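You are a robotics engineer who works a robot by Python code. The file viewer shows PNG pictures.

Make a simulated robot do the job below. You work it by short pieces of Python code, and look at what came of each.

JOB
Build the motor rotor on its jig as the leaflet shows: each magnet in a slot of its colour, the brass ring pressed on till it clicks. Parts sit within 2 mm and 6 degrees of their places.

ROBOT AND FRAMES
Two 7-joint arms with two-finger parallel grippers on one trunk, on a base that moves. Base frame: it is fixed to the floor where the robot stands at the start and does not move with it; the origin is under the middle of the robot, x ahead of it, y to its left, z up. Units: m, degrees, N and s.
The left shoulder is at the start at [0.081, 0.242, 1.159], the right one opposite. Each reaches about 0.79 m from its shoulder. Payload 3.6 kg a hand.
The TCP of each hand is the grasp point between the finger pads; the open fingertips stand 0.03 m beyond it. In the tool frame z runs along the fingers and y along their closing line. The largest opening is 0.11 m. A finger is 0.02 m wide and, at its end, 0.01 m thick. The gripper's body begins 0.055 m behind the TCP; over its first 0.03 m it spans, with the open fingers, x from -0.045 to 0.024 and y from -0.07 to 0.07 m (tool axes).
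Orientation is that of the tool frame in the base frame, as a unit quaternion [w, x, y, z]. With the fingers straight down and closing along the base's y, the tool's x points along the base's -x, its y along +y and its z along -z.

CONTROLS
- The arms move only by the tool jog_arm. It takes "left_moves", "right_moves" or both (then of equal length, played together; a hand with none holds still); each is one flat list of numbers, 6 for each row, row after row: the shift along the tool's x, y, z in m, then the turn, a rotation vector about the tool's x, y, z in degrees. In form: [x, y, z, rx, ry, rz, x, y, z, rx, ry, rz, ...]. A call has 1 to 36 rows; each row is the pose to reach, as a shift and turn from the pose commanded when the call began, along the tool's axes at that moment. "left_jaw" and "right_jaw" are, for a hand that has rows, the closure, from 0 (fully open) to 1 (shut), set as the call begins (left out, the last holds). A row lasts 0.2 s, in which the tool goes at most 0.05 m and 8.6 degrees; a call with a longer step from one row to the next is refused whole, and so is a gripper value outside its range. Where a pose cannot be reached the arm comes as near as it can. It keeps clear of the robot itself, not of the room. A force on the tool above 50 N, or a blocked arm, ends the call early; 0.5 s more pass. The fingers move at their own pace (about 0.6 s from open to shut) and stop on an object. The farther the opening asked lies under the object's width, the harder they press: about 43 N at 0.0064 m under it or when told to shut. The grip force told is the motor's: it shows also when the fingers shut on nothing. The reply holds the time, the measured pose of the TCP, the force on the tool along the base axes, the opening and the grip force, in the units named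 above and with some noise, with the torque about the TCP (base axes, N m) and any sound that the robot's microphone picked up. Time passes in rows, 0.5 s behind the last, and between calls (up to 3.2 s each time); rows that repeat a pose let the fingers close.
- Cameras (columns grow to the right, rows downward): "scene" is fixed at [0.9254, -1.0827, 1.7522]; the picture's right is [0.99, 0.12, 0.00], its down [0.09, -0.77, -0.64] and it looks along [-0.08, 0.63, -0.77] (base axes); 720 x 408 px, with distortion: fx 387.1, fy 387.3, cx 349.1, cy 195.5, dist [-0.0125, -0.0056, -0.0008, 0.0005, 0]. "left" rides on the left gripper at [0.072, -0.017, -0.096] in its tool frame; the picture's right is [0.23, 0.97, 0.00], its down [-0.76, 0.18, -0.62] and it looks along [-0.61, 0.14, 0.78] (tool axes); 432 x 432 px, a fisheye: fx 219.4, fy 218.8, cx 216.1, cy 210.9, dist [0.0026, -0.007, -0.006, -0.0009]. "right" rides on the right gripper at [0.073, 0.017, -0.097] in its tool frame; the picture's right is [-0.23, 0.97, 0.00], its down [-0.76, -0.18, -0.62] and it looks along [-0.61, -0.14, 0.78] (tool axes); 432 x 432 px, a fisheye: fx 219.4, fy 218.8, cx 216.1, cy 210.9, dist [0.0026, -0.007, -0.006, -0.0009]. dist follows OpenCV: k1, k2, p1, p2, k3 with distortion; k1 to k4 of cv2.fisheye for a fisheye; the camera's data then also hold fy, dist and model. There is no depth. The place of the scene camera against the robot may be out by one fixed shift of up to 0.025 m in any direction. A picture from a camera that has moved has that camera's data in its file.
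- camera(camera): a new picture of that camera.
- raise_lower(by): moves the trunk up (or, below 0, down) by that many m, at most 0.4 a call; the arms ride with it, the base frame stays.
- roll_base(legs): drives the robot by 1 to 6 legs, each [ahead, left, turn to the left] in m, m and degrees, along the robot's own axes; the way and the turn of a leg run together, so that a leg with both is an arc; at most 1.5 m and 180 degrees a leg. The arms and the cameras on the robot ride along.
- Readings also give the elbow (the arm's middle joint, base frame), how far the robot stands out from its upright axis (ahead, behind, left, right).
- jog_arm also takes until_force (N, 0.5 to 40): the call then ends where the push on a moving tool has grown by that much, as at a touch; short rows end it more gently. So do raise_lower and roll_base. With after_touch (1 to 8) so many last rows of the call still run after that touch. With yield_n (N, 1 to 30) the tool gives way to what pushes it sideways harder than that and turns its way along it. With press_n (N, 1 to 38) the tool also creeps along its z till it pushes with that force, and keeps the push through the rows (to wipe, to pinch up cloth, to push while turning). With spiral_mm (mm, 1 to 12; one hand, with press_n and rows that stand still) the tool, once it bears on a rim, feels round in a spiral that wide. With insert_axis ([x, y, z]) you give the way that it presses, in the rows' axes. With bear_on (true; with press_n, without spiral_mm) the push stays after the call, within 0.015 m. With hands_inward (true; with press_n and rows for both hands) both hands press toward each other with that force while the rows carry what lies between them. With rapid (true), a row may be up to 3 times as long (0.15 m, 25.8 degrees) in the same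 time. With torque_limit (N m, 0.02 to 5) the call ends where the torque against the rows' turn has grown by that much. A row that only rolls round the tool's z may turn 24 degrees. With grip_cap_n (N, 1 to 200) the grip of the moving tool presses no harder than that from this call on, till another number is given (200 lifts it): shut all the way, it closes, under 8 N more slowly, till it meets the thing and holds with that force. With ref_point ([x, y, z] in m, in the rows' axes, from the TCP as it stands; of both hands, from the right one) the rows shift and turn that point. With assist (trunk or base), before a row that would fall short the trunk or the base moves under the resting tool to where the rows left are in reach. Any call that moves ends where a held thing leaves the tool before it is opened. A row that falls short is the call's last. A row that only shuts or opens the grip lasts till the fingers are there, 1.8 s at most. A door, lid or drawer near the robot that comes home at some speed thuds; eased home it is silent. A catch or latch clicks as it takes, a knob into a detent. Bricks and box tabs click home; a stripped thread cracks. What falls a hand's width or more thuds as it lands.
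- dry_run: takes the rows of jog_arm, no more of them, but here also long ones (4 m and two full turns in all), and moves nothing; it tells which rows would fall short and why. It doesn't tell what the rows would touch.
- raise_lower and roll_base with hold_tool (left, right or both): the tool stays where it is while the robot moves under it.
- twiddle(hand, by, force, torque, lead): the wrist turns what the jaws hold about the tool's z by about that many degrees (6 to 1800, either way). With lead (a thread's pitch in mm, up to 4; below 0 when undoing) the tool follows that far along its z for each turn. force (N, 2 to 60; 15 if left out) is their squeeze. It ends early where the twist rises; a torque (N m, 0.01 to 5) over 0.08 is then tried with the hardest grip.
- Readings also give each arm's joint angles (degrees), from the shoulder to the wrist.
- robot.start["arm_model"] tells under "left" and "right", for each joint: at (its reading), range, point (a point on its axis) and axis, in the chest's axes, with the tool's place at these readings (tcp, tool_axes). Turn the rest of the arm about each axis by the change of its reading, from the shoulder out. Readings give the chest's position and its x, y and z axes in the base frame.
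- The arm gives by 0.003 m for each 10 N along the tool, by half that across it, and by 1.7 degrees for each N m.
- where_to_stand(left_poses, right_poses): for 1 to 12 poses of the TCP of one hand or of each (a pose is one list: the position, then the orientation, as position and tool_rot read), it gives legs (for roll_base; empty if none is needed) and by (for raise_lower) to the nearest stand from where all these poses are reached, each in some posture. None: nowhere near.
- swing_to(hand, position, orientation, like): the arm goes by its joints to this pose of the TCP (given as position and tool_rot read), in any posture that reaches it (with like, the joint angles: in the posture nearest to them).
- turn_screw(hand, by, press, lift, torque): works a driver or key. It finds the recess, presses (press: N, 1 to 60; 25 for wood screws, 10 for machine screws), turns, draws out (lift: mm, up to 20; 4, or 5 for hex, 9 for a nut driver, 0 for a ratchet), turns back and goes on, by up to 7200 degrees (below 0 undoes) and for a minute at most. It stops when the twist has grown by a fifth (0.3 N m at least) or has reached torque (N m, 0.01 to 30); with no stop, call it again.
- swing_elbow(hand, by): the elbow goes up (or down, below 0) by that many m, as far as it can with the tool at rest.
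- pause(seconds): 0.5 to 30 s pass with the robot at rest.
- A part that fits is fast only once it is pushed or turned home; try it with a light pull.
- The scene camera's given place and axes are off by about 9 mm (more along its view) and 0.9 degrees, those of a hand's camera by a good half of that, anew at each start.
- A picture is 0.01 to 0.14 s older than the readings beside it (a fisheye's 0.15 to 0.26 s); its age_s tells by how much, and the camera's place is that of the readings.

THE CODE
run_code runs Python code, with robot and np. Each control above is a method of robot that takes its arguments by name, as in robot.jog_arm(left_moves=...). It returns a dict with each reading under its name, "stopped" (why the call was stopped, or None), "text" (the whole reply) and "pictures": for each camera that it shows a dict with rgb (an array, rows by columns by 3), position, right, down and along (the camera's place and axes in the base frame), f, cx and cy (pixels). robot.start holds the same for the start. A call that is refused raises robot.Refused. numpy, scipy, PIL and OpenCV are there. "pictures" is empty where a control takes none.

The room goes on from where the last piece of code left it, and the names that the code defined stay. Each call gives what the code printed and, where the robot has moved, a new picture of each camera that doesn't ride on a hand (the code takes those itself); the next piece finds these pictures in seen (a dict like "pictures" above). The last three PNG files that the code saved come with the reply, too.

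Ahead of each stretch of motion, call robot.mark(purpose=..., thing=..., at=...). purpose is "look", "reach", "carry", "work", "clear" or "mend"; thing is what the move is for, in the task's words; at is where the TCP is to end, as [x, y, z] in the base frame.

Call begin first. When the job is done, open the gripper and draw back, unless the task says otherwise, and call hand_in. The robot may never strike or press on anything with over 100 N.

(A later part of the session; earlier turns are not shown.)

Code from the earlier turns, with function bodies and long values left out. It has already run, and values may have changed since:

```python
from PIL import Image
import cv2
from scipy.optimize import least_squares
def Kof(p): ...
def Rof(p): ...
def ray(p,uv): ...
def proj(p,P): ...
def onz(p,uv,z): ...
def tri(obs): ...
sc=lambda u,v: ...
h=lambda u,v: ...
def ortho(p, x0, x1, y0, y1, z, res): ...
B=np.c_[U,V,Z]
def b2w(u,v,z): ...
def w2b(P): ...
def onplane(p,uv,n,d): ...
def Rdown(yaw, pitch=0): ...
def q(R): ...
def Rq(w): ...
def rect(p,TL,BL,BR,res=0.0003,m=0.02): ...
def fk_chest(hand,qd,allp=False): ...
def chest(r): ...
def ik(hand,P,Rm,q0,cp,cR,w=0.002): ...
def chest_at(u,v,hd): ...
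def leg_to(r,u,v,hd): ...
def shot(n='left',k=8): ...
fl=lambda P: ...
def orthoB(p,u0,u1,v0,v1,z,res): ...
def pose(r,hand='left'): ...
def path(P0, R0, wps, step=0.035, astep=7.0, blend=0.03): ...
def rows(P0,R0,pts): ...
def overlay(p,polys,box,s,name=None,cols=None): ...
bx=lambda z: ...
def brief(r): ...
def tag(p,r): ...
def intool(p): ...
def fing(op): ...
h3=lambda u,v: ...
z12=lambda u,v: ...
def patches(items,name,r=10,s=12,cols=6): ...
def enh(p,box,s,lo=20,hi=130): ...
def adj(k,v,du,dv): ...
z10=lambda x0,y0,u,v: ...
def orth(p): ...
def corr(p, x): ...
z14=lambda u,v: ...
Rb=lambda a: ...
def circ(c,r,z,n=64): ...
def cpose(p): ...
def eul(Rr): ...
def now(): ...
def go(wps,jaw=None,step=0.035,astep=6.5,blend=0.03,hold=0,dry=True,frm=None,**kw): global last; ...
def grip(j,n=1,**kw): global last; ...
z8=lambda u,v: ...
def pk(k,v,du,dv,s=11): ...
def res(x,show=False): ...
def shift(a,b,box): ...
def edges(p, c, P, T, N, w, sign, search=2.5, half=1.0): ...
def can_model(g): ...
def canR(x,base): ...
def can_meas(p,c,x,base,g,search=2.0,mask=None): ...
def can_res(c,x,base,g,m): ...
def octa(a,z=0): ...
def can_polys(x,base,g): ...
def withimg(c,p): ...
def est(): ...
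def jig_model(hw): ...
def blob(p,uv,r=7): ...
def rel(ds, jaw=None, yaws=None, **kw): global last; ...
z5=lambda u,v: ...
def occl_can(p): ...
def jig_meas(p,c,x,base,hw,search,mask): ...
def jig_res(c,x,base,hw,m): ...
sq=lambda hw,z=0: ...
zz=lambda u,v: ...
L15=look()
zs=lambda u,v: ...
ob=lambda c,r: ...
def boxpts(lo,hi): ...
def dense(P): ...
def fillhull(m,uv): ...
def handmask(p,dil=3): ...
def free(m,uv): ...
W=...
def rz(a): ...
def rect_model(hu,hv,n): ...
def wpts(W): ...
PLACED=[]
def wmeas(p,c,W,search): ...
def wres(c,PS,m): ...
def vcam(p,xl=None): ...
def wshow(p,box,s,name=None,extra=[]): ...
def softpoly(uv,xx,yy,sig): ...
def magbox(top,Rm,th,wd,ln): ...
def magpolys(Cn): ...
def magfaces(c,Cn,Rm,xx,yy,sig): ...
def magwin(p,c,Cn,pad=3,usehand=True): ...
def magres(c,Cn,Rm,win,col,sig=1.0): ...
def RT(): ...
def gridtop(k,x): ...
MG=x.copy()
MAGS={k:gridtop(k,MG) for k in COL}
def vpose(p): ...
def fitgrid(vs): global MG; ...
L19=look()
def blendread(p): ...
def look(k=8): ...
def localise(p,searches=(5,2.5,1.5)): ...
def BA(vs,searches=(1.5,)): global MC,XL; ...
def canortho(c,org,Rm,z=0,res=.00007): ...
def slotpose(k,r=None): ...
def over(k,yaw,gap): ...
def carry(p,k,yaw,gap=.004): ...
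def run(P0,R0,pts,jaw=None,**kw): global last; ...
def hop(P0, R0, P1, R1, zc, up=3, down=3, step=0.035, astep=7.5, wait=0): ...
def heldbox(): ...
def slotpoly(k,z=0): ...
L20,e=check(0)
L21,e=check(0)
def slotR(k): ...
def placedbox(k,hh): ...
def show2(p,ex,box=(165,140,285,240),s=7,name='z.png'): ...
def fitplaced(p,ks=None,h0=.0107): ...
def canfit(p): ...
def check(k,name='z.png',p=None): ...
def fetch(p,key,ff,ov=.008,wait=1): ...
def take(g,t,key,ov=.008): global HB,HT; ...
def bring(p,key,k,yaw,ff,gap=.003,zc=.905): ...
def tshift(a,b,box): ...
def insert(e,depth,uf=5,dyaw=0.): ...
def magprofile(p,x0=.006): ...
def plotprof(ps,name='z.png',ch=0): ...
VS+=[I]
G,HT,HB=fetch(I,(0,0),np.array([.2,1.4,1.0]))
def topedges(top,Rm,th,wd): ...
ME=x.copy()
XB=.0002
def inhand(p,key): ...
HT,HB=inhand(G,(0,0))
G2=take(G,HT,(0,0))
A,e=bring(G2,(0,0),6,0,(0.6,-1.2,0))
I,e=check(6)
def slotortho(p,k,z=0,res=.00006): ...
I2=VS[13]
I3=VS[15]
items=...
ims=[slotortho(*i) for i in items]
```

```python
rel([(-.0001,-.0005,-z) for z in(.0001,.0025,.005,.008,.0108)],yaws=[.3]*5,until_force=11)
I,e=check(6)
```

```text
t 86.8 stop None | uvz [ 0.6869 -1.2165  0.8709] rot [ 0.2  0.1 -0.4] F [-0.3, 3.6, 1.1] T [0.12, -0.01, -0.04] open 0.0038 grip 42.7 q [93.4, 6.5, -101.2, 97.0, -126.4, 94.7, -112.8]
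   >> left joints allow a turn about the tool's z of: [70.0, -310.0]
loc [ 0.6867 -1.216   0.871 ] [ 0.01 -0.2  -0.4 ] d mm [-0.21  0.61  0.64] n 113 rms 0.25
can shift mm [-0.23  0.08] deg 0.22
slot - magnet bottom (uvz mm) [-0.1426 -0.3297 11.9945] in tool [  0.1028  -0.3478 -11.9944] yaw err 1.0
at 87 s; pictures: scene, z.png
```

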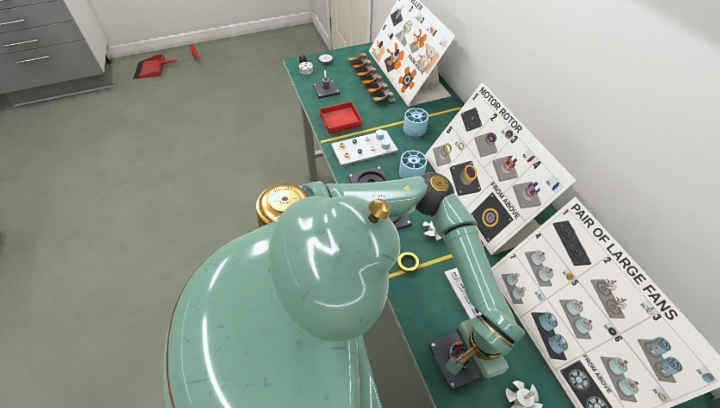

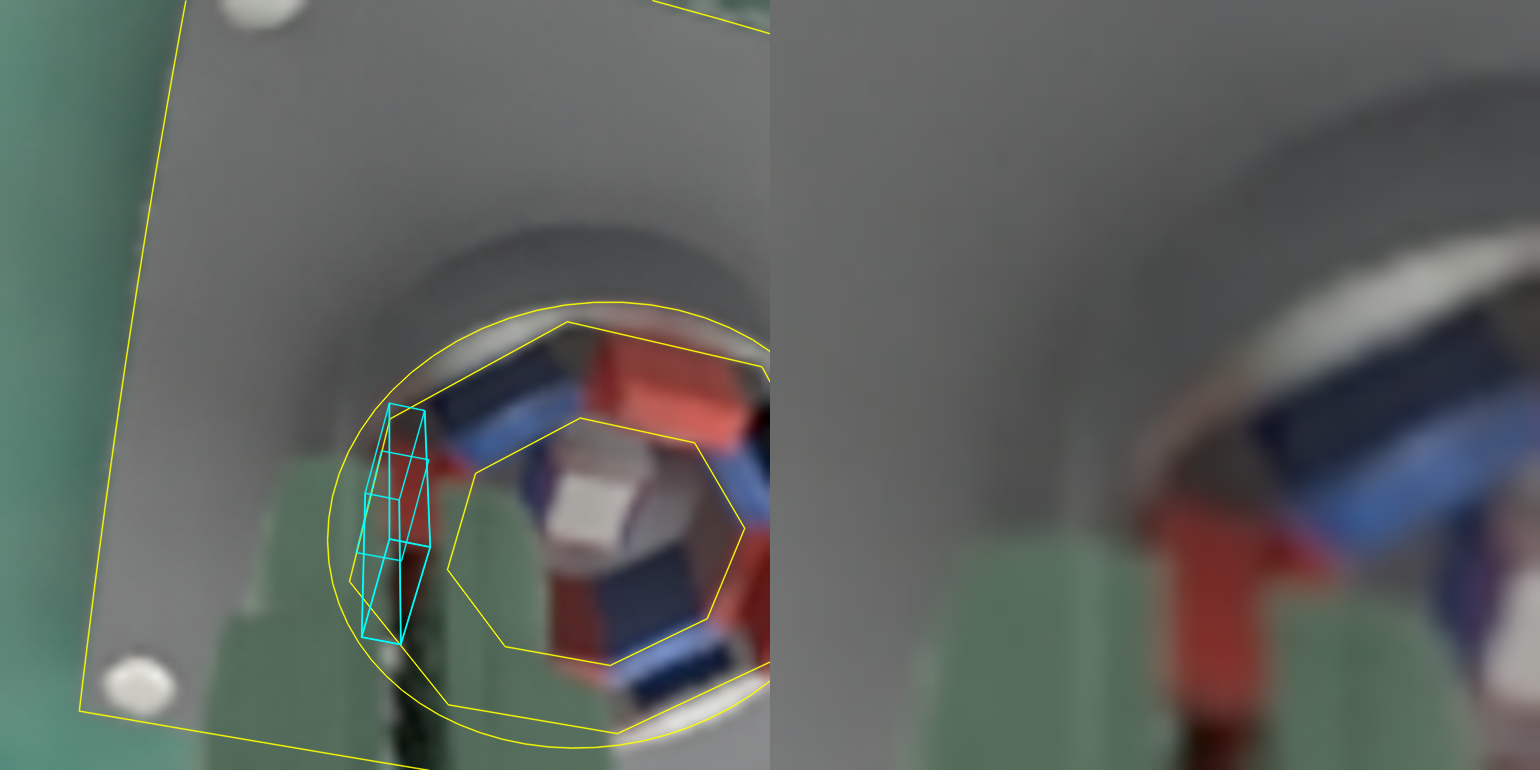

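```python
RS=.0224;YB=.0;VS+=[G2,I]
PLACED.append(6)
G,HT,HB=fetch(I,(0,3),np.array([-.3,2.0,1.5]),ov=.005);fitplaced(G)
G['cs']=canfit(G)
show2(G,[magpolys(placedbox(k,.0105))[0] for k in PLACED],(352,80,432,180),10)
```

```text
t 91.4 stop None | uvz [ 0.7783 -1.1048  0.8572] rot [ 0.2  0.  90.4] F [0.2, -0.1, -0.2] T [0.03, -0.05, 0.0] open 0.0216 grip 0.1 q [84.2, 23.9, -89.3, 92.6, -136.4, 102.7, -48.1]
   >> left joints allow a turn about the tool's z of: [130.0, -230.0]
loc [ 0.7782 -1.1063  0.8578] [ 0.22 -0.02 90.46] d mm [ 0.26 -1.05  0.68] n 134 rms 0.18
err mm [0.0793 0.377  0.3661]
magnet off grid mm [ 0.2602 -0.0162  0.    ] top in tool [ 0.4457 -0.2633 25.3645] bottom [ 0.5013 -0.3566 53.0004]
tops above rim mm {0: np.float64(10.8), 4: np.float64(9.7), 2: np.float64(10.1), 6: np.float64(10.4)}
can shift mm [-0.2  -0.05] deg -0.71
at 91 s; pictures: scene, g.png, z.png
```

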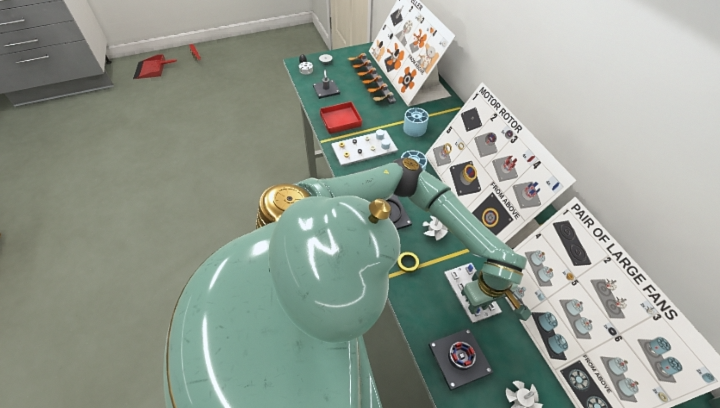

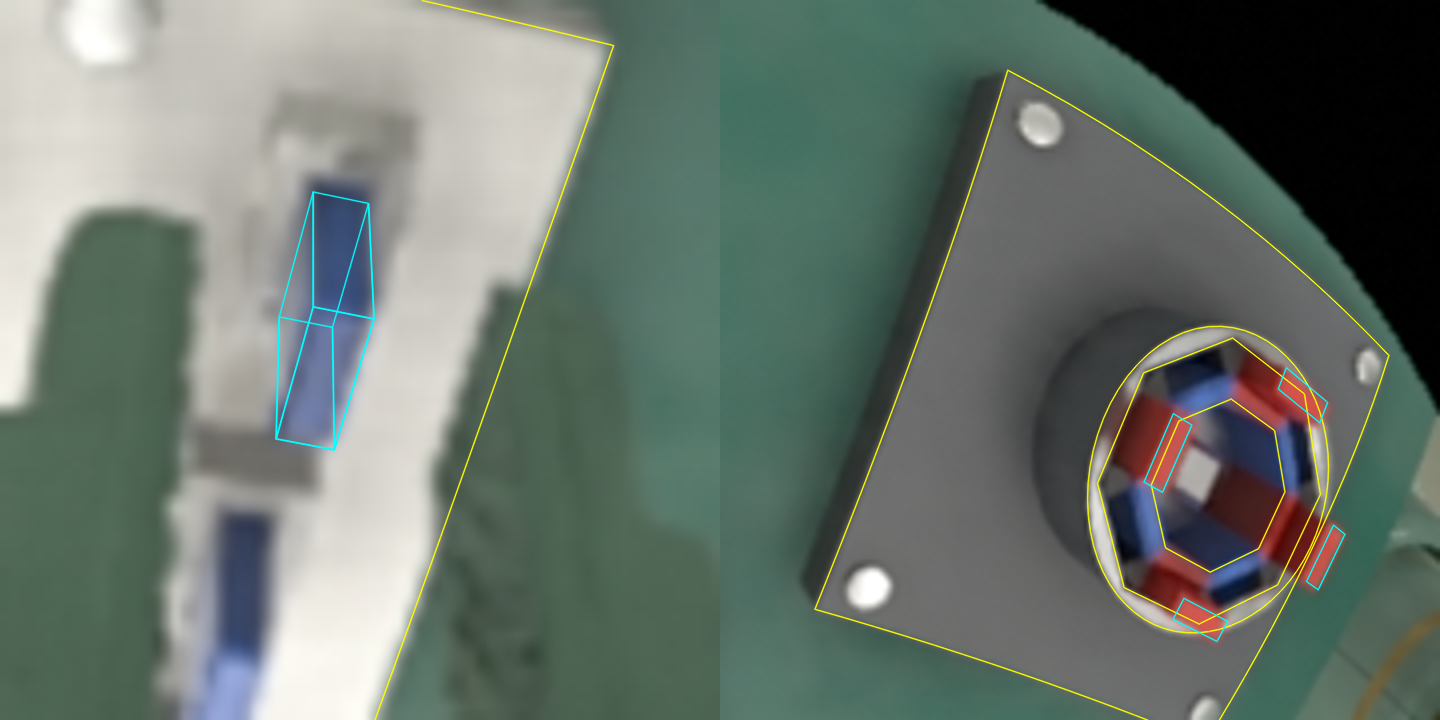

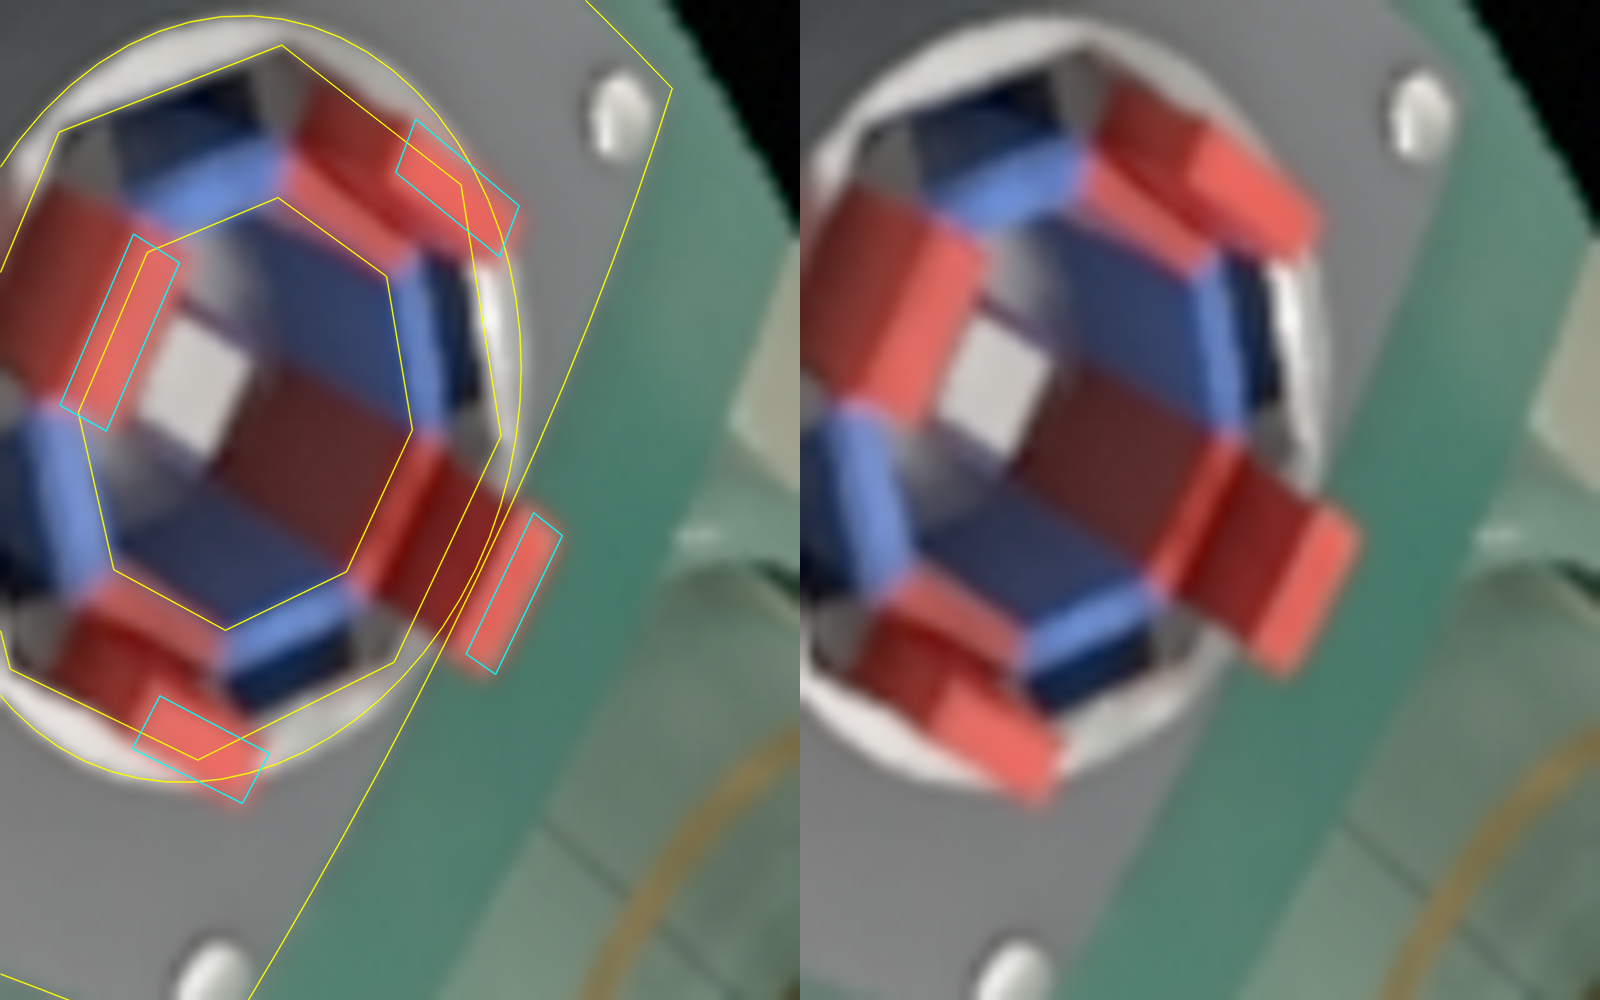

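```python
RS=.0223;XB=0.0001
G2=take(G,HT,(0,3),ov=.005);HB[0]+=XB;VS.append(G2)
A,e=bring(G2,(0,3),3,45,(-1,0,-1.5),zc=.912)
```

```text
t 91.9 stop None | uvz [ 0.7778 -1.1047  0.8576] rot [ 0.3 -0.  90.4] F [-0.2, 0.8, -0.2] T [0.01, -0.02, -0.01] open 0.0038 grip 42.9 q [84.2, 24.0, -89.3, 92.7, -136.4, 102.8, -48.1]
   >> left joints allow a turn about the tool's z of: [130.0, -230.0]
loc [ 0.778  -1.1062  0.8574] [ 0.23 -0.04 90.41] d mm [ 0.56 -1.06 -0.03] n 126 rms 0.2
held: top [ 0.5661 -0.4264 25.0127] bottom [ 0.6322 -0.5175 52.6485]
t 94.8 stop None | uvz [ 0.6683 -1.1758  0.8882] rot [-0.3 -0.2 45.7] F [-0.3, 1.1, -1.0] T [0.0, 0.02, -0.03] open 0.0038 grip 42.2 q [90.6, 14.8, -95.6, 108.8, -133.6, 103.0, -67.2]
   >> left joints allow a turn about the tool's z of: [120.0, -260.0]
loc [ 0.6689 -1.1777  0.8893] [-0.17 -0.23 45.69] d mm [ 0.85 -0.72  1.24] n 106 rms 0.22
can shift mm [-0.18  0.02] deg -0.65
slot - magnet bottom (uvz mm) [ 1.6643  0.5497 -3.6945] in tool [-1.5476 -0.7903  3.7016] yaw err -0.96
at 95 s; pictures: scene, z.png
```

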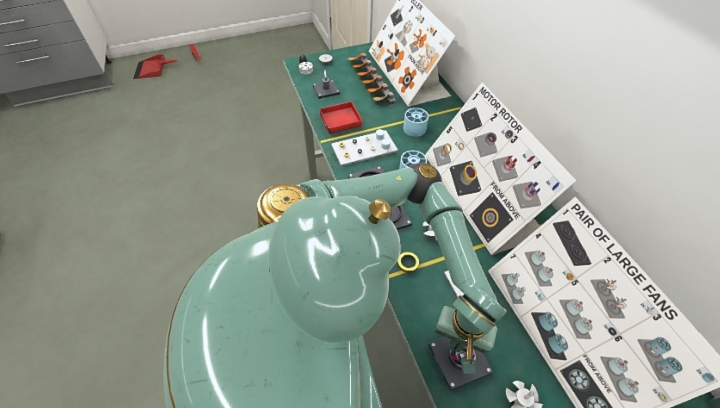

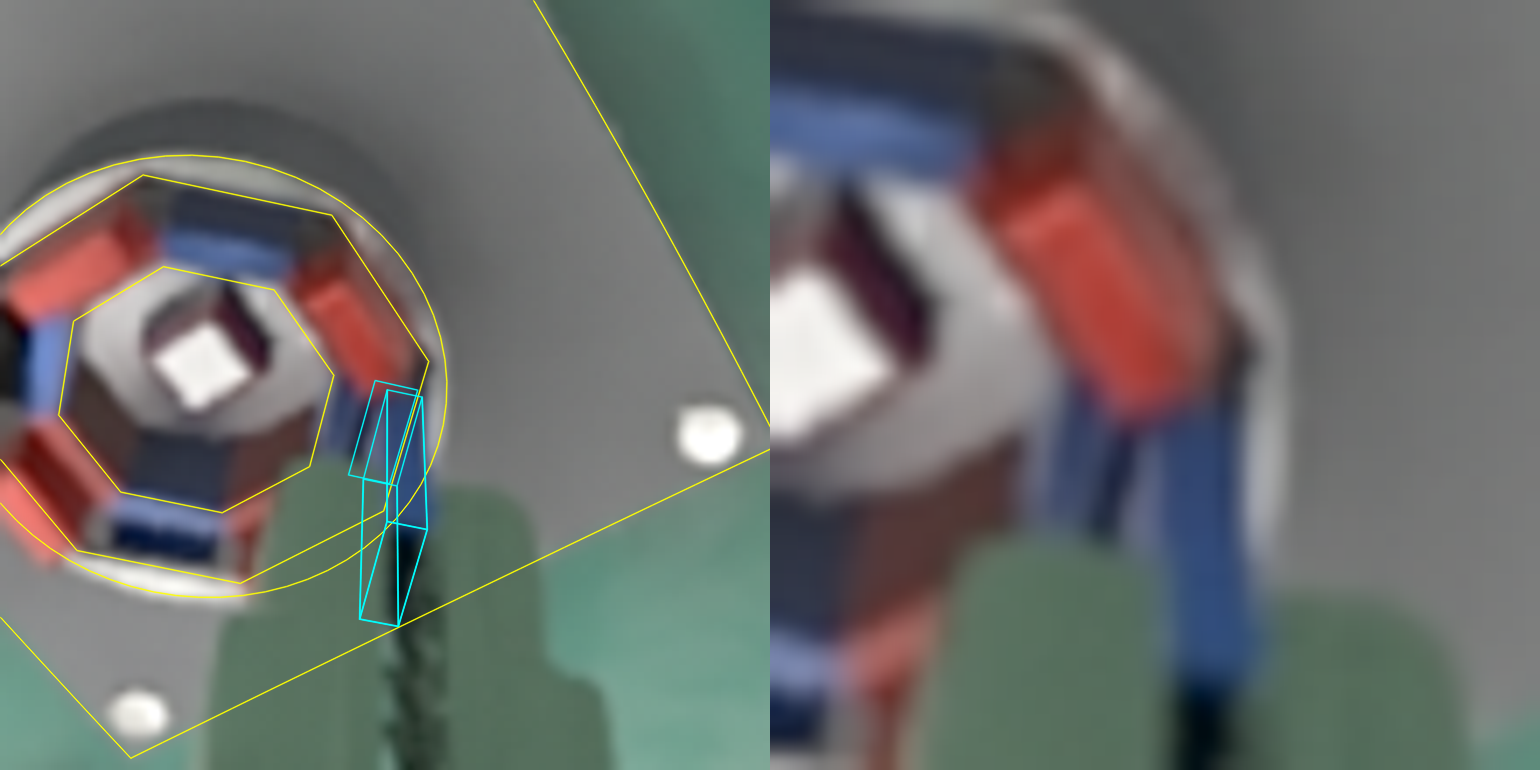

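```python
def insert(e,depth,uf=12,dyaw=0.):
    gap=-e[2];z0=max(gap-.0025,.0004);tot=gap+depth
    zs=[z0,z0+.002]+list(np.linspace(z0+.002,tot,int(np.ceil((tot-z0-.002)/.0032))+1)[1:])
    return rel([(e[0],e[1],-z) for z in zs],yaws=[dyaw]*len(zs),until_force=uf)
insert(e,.0083,dyaw=-.6)
I,e=check(3)
```

```text
t 96.2 stop None | uvz [ 0.6711 -1.1767  0.8764] rot [-0.2 -0.2 45.1] F [-0.1, 0.2, 1.6] T [0.03, -0.01, -0.01] open 0.0038 grip 43.4 q [89.4, 14.6, -96.6, 107.7, -134.2, 101.7, -67.8]
   >> left joints allow a turn about the tool's z of: [120.0, -260.0]
loc [ 0.6709 -1.177   0.8756] [-0.07 -0.18 45.31] d mm [-0.15  1.1  -0.13] n 100 rms 0.27
can shift mm [-0.18  0.04] deg -0.8
slot - magnet bottom (uvz mm) [-0.2341 -0.123   9.9985] in tool [ 0.2296  0.0546 -9.9992] yaw err -0.74
at 96 s; pictures: scene, z.png
```

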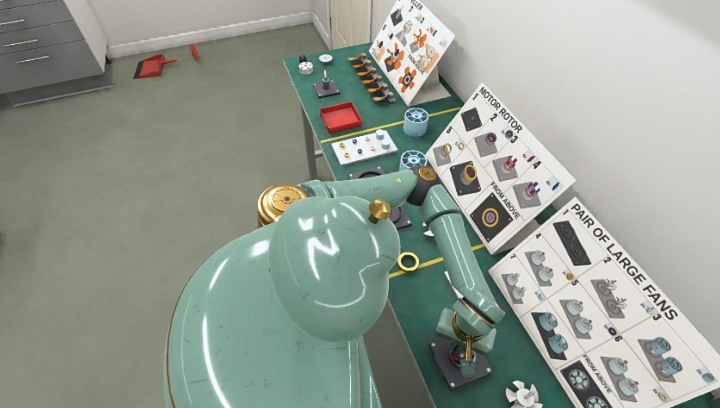

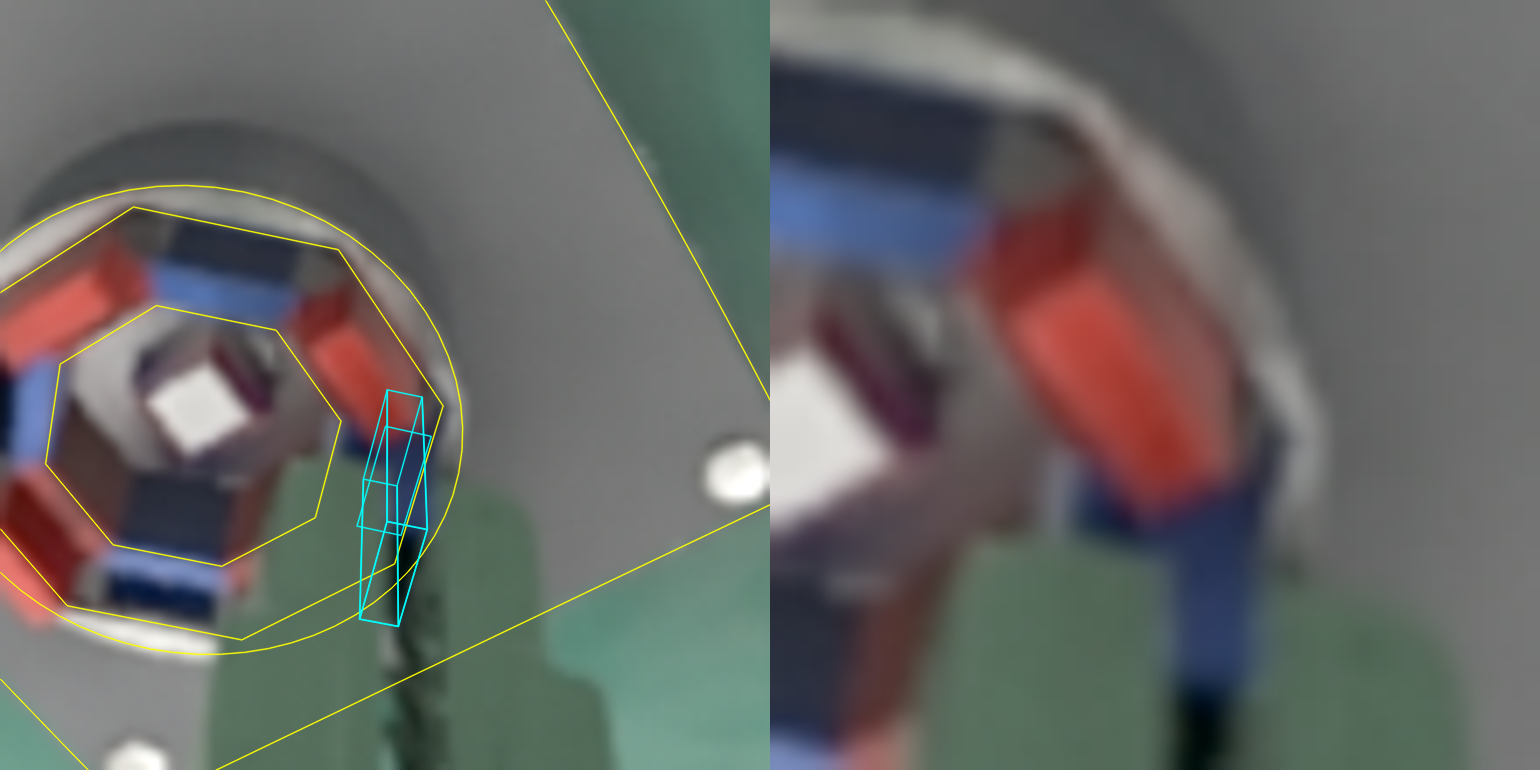

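```python
PLACED.append(3);VS.append(I)
G,HT,HB=fetch(I,(0,2),np.array([-.5,0,.8]),ov=.005);fitplaced(G)
```

```text
t 99.6 stop None | uvz [ 0.7777 -1.0698  0.8579] rot [ 0.2  0.  89.9] F [0.0, -0.3, 0.0] T [-0.01, -0.04, 0.02] open 0.0216 grip 0.0 q [84.4, 29.8, -89.9, 96.4, -135.4, 101.5, -50.0]
   >> left joints allow a turn about the tool's z of: [130.0, -240.0]
loc [ 0.7777 -1.0716  0.8571] [ 0.3  -0.1  89.95] d mm [ 0.05 -1.25 -0.53] n 95 rms 0.18
err mm [-0.268  -1.1025 -0.3398]
magnet off grid mm [0.2979 0.1038 0.    ] top in tool [-1.1109 -0.6632 24.6622] bottom [-1.0034 -0.7733 52.2979]
tops above rim mm {0: np.float64(10.7), 2: np.float64(10.0), 3: np.float64(9.8)}
at 100 s; pictures: scene, g.png
```

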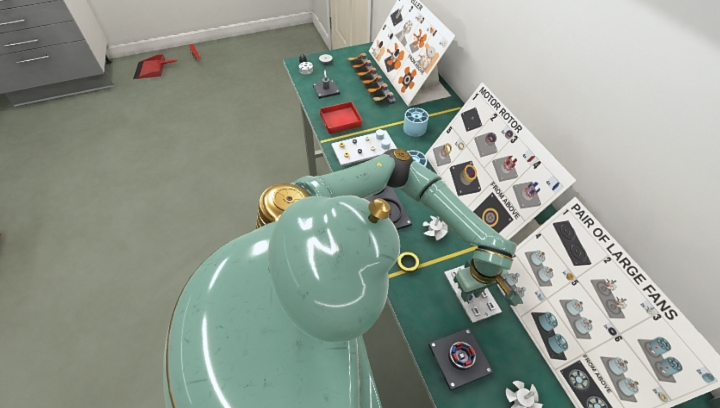

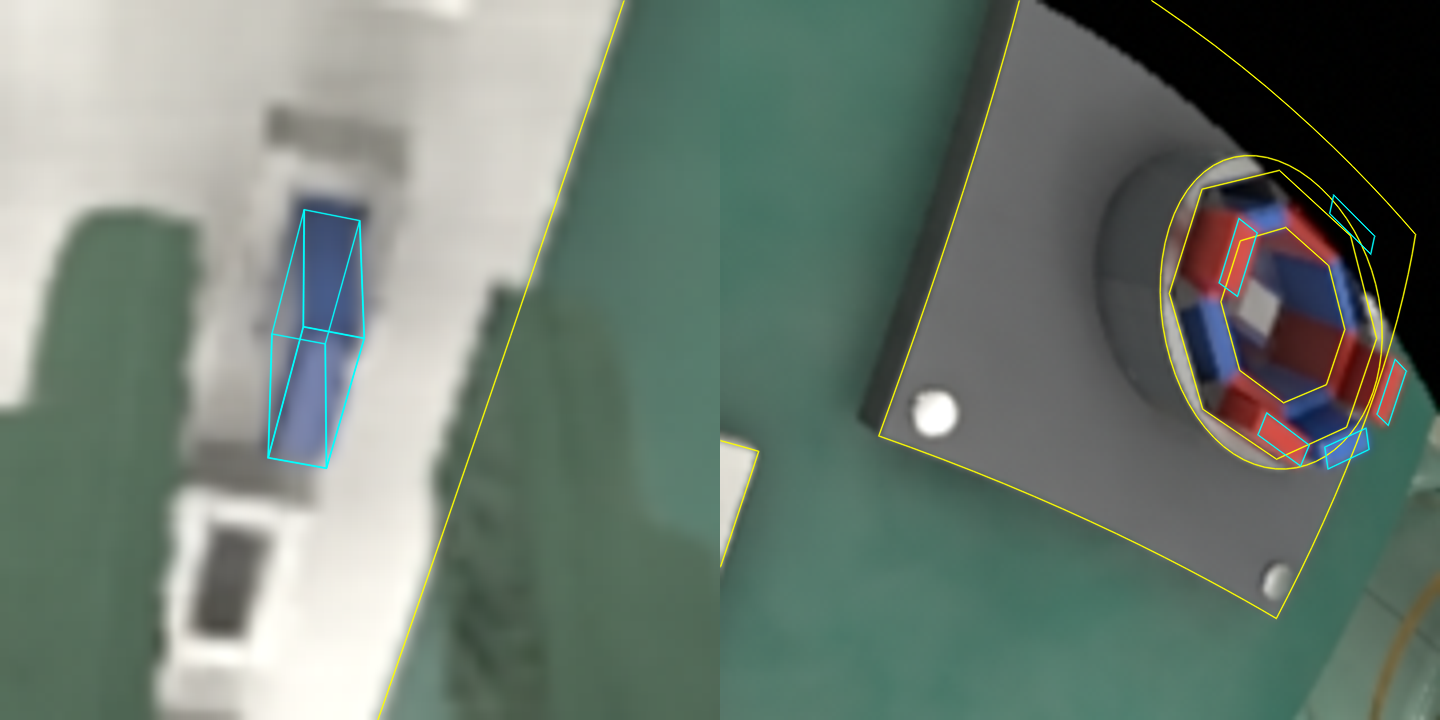

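```python
W['cy']-=np.radians(.6);W['cu']-=.00015
G2=take(G,HT,(0,2),ov=.005);HB[0]+=XB;VS.append(G2)
A,e=bring(G2,(0,2),7,45,(.5,.2,-.8),zc=.912)
```

```text
t 100.1 stop None | uvz [ 0.7781 -1.0702  0.8582] rot [ 0.3 -0.  89.9] F [-0.8, 0.4, -0.1] T [-0.01, -0.01, -0.01] open 0.0037 grip 42.8 q [84.5, 29.7, -89.8, 96.3, -135.4, 101.5, -50.1]
   >> left joints allow a turn about the tool's z of: [130.0, -240.0]
loc [ 0.7784 -1.0716  0.8578] [ 0.22 -0.12 89.95] d mm [-0.24 -0.45  0.05] n 96 rms 0.19
held: top [-1.0546  0.0773 25.4306] bottom [-0.9543  0.0071 53.0664]
t 103.1 stop None | uvz [ 0.7009 -1.2076  0.8877] rot [-0.4 -0.2 45. ] F [-0.3, 1.3, -0.6] T [0.01, -0.03, 0.02] open 0.0037 grip 42.6 q [91.1, 9.1, -95.3, 97.1, -131.2, 101.5, -73.5]
   >> left joints allow a turn about the tool's z of: [110.0, -260.0]
loc [ 0.7022 -1.2091  0.8881] [-0.35 -0.16 44.99] d mm [ 1.16 -0.69  0.61] n 78 rms 0.14
can shift mm [-0.17 -0.06] deg 0.21
slot - magnet bottom (uvz mm) [-1.4461 -0.6465 -2.0822] in tool [1.4794 0.5792 2.0786] yaw err -0.0
at 103 s; pictures: scene, z.png
```

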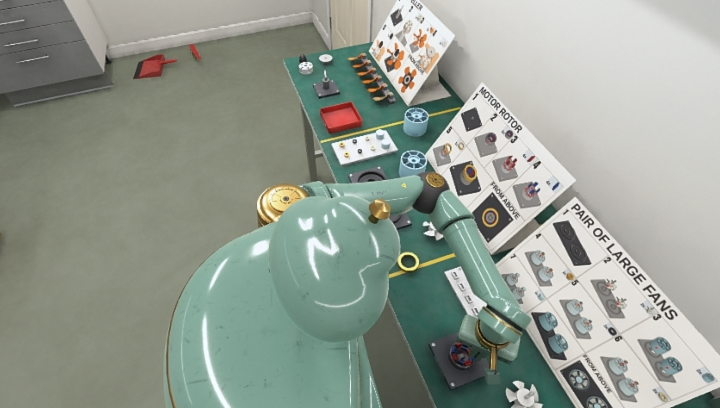

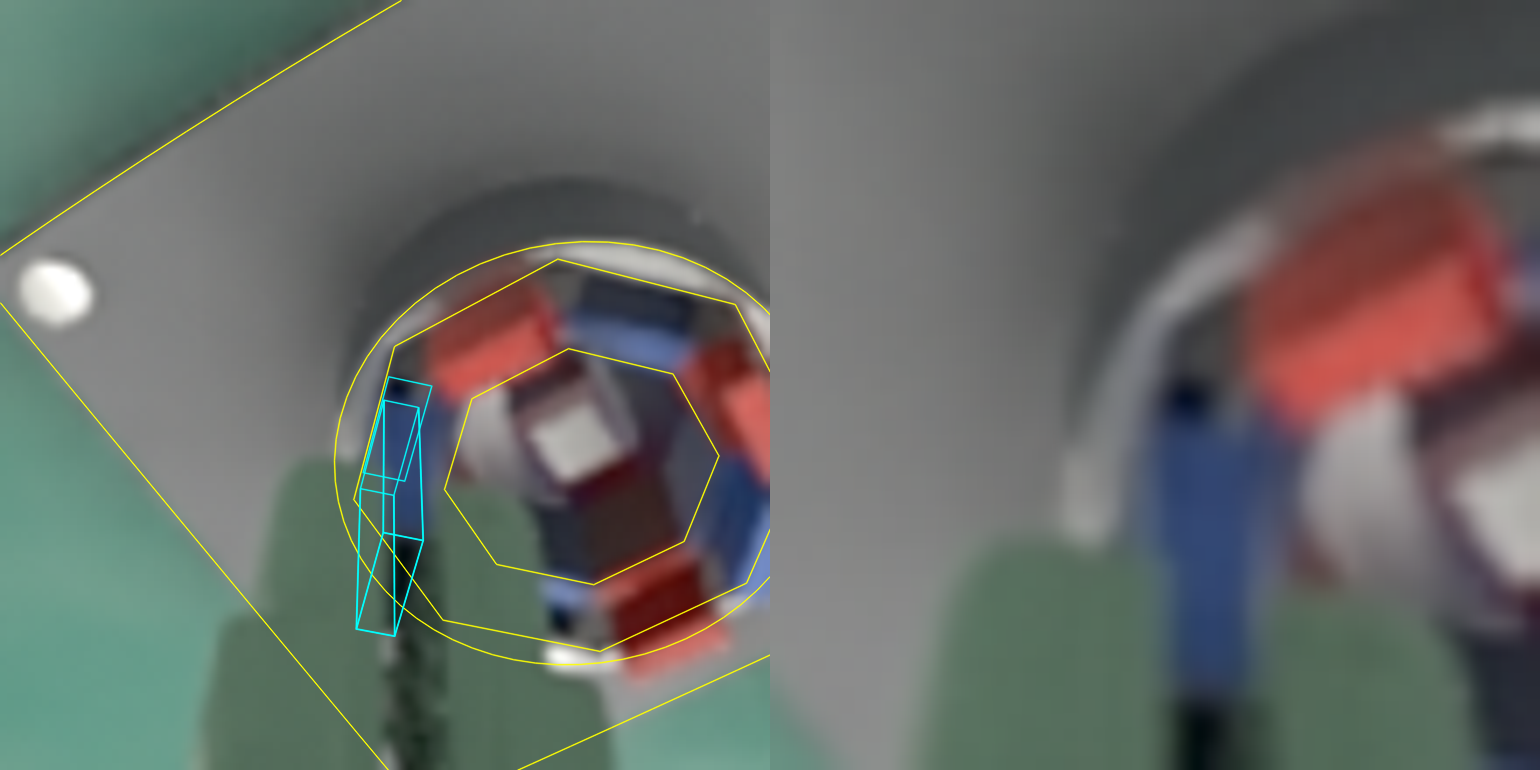

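```python
def insert(e,depth,uf=12,dyaw=0.):
    gap=-e[2];z0=max(gap-.003,0);z1=max(gap-.0012,.0005);tot=gap+depth
    zs=[z0,z1]+list(np.linspace(z1,tot,int(np.ceil((tot-z1)/.0032))+1)[1:])
    return rel([(e[0],e[1],-z) for z in zs],yaws=[dyaw]*len(zs),until_force=uf)
insert(e,.008)
I,e=check(7)
```

```text
t 104.8 stop stopped in row 5 (left hand): the force on the tool changed by as much as was asked; the commanded pose now lies on the row's line, as far along as the tool got | uvz [ 0.7004 -1.2106  0.8849] rot [-0.5 -0.3 45. ] F [-0.8, -0.1, 1.9] T [0.01, 0.01, -0.04] open 0.0037 grip 42.7 q [90.9, 8.7, -95.5, 96.8, -131.3, 101.1, -73.1]
   >> left joints allow a turn about the tool's z of: [110.0, -260.0]
   >> stopped in row 5 (left hand): the force on the tool changed by as much as was asked; the commanded pose now lies on the row's line, as far along as the tool got
loc [ 0.7005 -1.2108  0.8846] [-0.41 -0.16 44.96] d mm [ 0.08  0.31 -0.44] n 68 rms 0.17
can shift mm [-0.15 -0.02] deg 0.15
slot - magnet bottom (uvz mm) [0.237  1.0954 1.4154] in tool [-0.9408  0.5968 -1.4206] yaw err -0.04
at 105 s; pictures: scene, z.png
```

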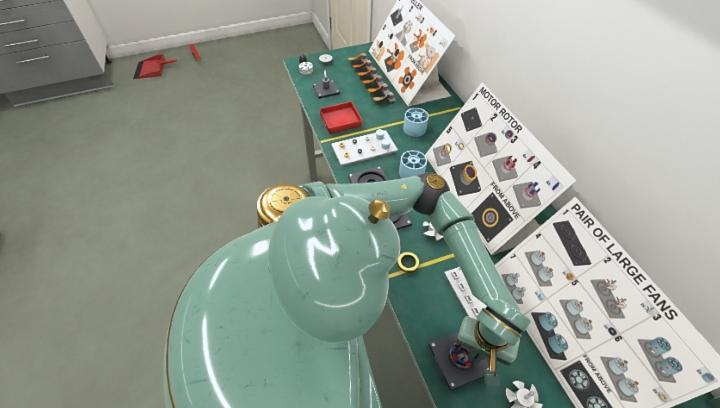

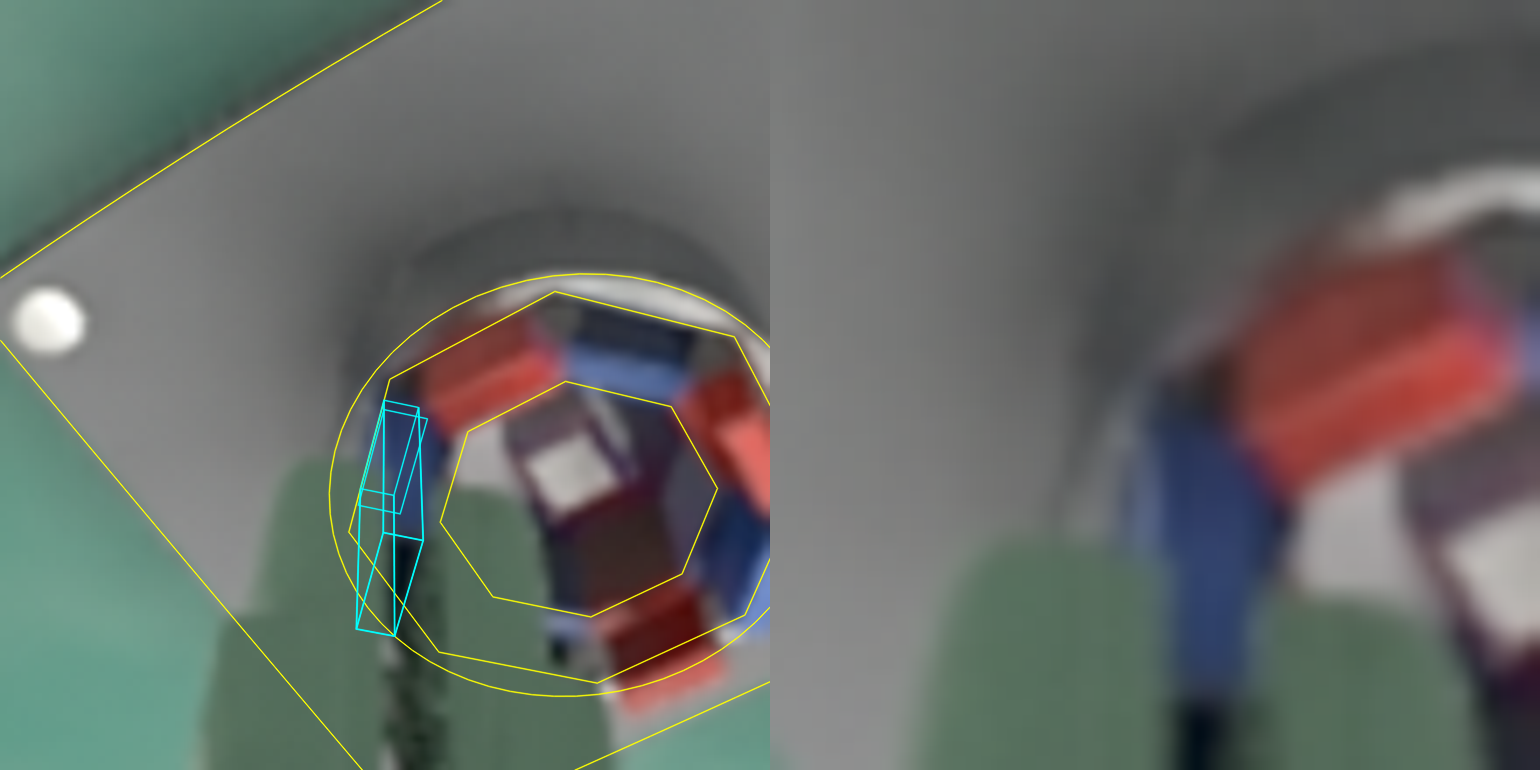

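```python
rel([(e[0]*.5,e[1]*.5,.0012),(e[0],e[1],.0012)])
A,e=check(7)
if np.hypot(e[0],e[1])<.0007:
    rel([(e[0],e[1],-z) for z in np.r_[.0005,np.linspace(.0005,.0085-e[2],4)[1:]]],until_force=12)
    I,e=check(7)
```

```text
t 105.4 stop None | uvz [ 0.6998 -1.2076  0.8863] rot [-0.4 -0.2 45. ] F [0.1, 0.8, 0.8] T [-0.04, 0.0, 0.0] open 0.0037 grip 42.4 q [91.0, 9.0, -95.5, 97.1, -131.2, 101.2, -73.1]
   >> left joints allow a turn about the tool's z of: [110.0, -260.0]
loc [ 0.7004 -1.2094  0.8849] [-0.41 -0.15 45.  ] d mm [ 0.85 -1.14 -0.1 ] n 73 rms 0.16
can shift mm [-0.14 -0.09] deg -0.32
slot - magnet bottom (uvz mm) [ 0.2851 -0.4586  1.1663] in tool [ 0.1236 -0.5346 -1.1622] yaw err -0.55
t 106.5 stop None | uvz [ 0.6997 -1.2078  0.8787] rot [-0.4 -0.2 45. ] F [0.9, -0.4, 0.5] T [-0.01, 0.01, 0.03] open 0.0037 grip 43.0 q [90.3, 8.9, -96.0, 96.6, -131.5, 100.5, -73.1]
   >> left joints allow a turn about the tool's z of: [110.0, -260.0]
loc [ 0.7008 -1.2094  0.8805] [-0.32 -0.14 44.96] d mm [ 0.81 -0.97  2.18] n 69 rms 0.17
can shift mm [-0.18 -0.03] deg 0.16
slot - magnet bottom (uvz mm) [-0.0219 -0.4236  5.5043] in tool [ 0.3166 -0.3177 -5.5023] yaw err -0.03
at 107 s; pictures: scene, z.png
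```

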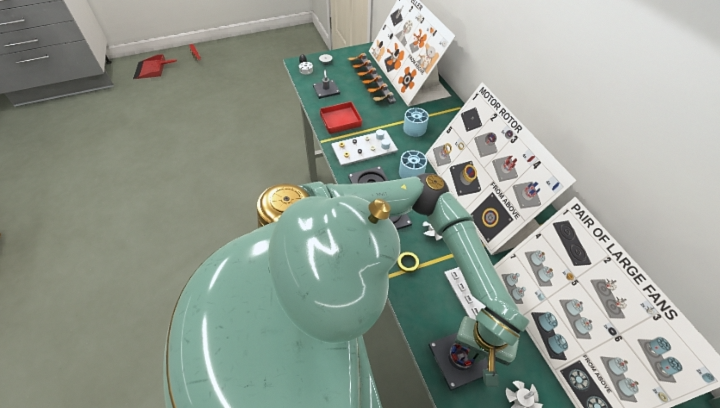

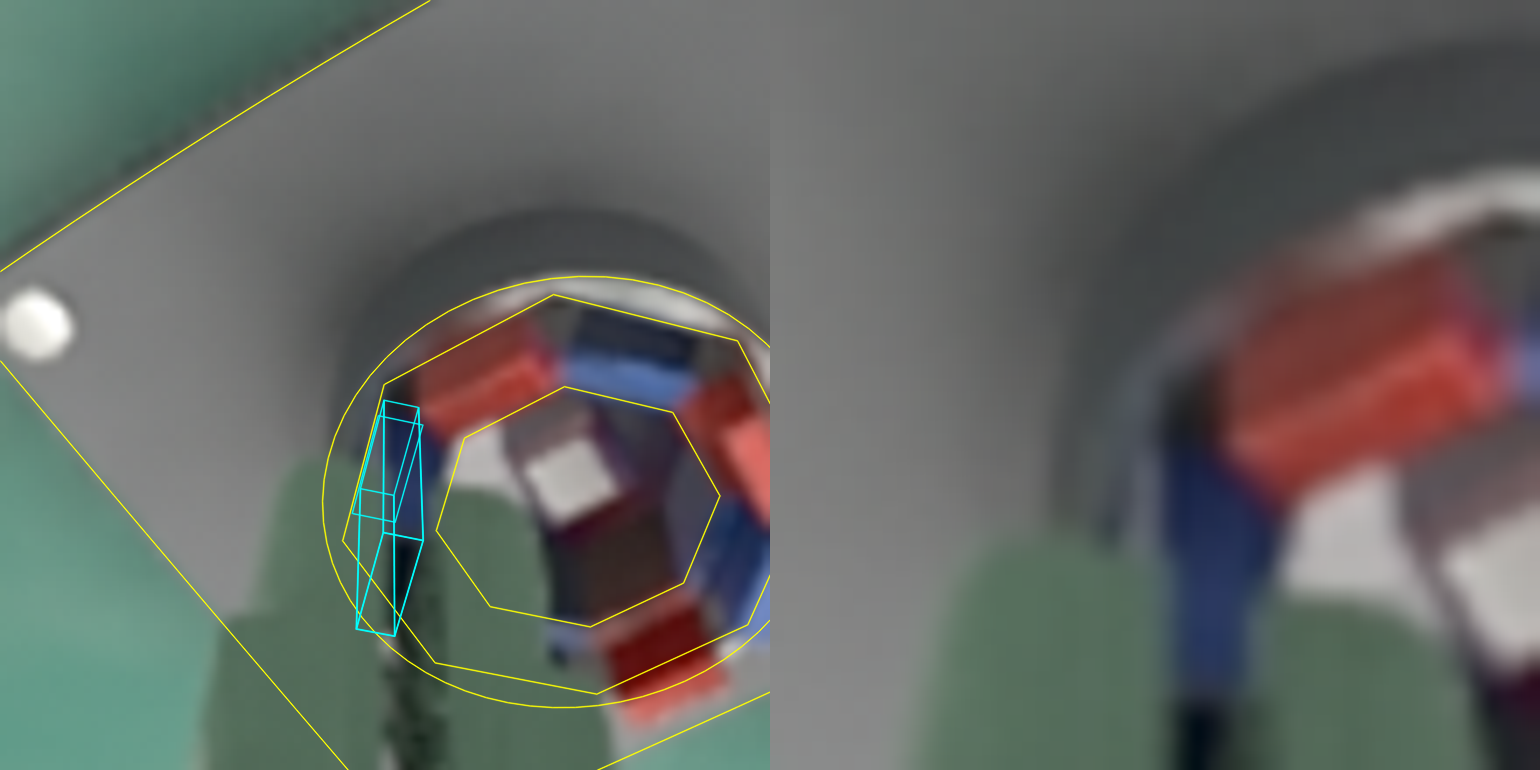

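```python
PLACED.append(7);VS.append(I)
G,HT,HB=fetch(I,(1,1),np.array([.5,.3,1.2]),ov=.005);fitplaced(G)
```

```text
t 110.3 stop None | uvz [ 0.8231 -1.0326  0.8571] rot [ 0.3 -0.  89.8] F [0.0, -0.1, -0.9] T [0.02, 0.0, 0.01] open 0.0219 grip 0.1 q [86.2, 31.6, -90.9, 87.1, -131.1, 98.2, -59.4]
   >> left joints allow a turn about the tool's z of: [120.0, -250.0]
loc [ 0.8229 -1.0337  0.8559] [ 0.29 -0.05 89.93] d mm [ 0.18 -0.64 -0.89] n 55 rms 0.08
err mm [ 1.0006  0.4356 -1.4505]
magnet off grid mm [-0.0525  0.0802  0.    ] top in tool [ 0.4275  0.9563 23.5524] bottom [ 0.5105  0.8433 51.1881]
tops above rim mm {}
at 110 s; pictures: scene, g.png
```

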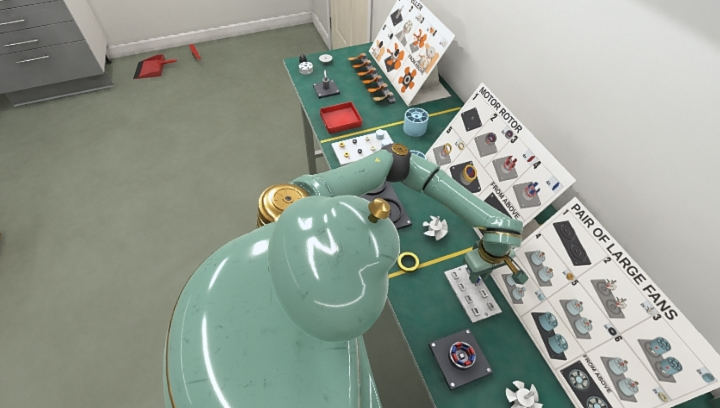

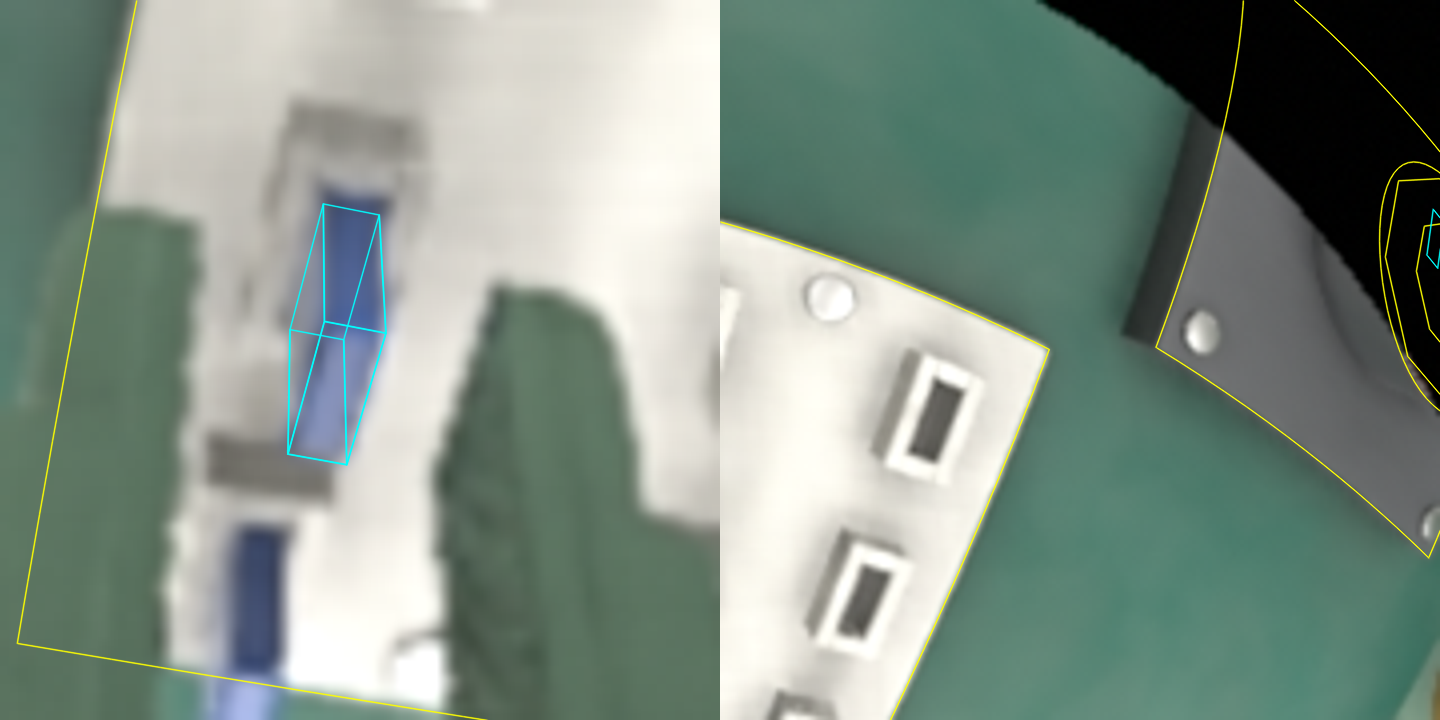

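```python
G2=take(G,HT,(1,1),ov=.005);HB[0]+=XB;VS.append(G2)
A,e=bring(G2,(1,1),1,135,(-1.2,.5,-.8),gap=.0035,zc=.912);fitplaced(A)
```

```text
t 111.0 stop None | uvz [ 0.8221 -1.0343  0.8587] rot [ 0.3 -0.  89.8] F [-1.0, 0.4, 0.4] T [0.0, -0.01, 0.02] open 0.0219 grip 0.0 q [86.4, 31.7, -90.8, 87.6, -131.1, 98.4, -59.1]
   >> left joints allow a turn about the tool's z of: [120.0, -250.0]
t 111.5 stop None | uvz [ 0.8217 -1.034   0.8583] rot [ 0.3 -0.  90.4] F [0.5, 0.6, 0.6] T [-0.01, 0.04, -0.05] open 0.0037 grip 43.0 q [86.3, 31.7, -90.8, 87.7, -131.2, 98.5, -58.6]
   >> left joints allow a turn about the tool's z of: [120.0, -250.0]
loc [ 0.8214 -1.0341  0.8577] [ 0.26 -0.05 90.46] d mm [ 0.05  0.23 -0.26] n 64 rms 0.08
held: top [ 0.0611 -0.5611 25.273 ] bottom [ 0.1381 -0.6628 52.9087]
t 114.4 stop None | uvz [ 0.7007 -1.1759  0.8886] rot [  0.3   0.4 134.4] F [0.3, -1.0, -0.1] T [0.02, 0.02, 0.01] open 0.0037 grip 42.6 q [81.7, 15.1, -84.7, 102.5, -144.8, 114.8, 6.6]
   >> left joints allow a turn about the tool's z of: [200.0, -180.0]
loc [ 0.7022 -1.1767  0.8908] [  0.25   0.28 134.22] d mm [ 1.84 -0.16  2.18] n 123 rms 0.17
can shift mm [-0.24 -0.07] deg -0.31
slot - magnet bottom (uvz mm) [-0.5399 -0.8963 -4.916 ] in tool [0.2535 0.9821 4.9227] yaw err 0.25
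tops above rim mm {0: np.float64(9.8), 4: np.float64(9.6), 6: np.float64(10.4), 7: np.float64(9.5)}
at 114 s; pictures: scene, z.png
```

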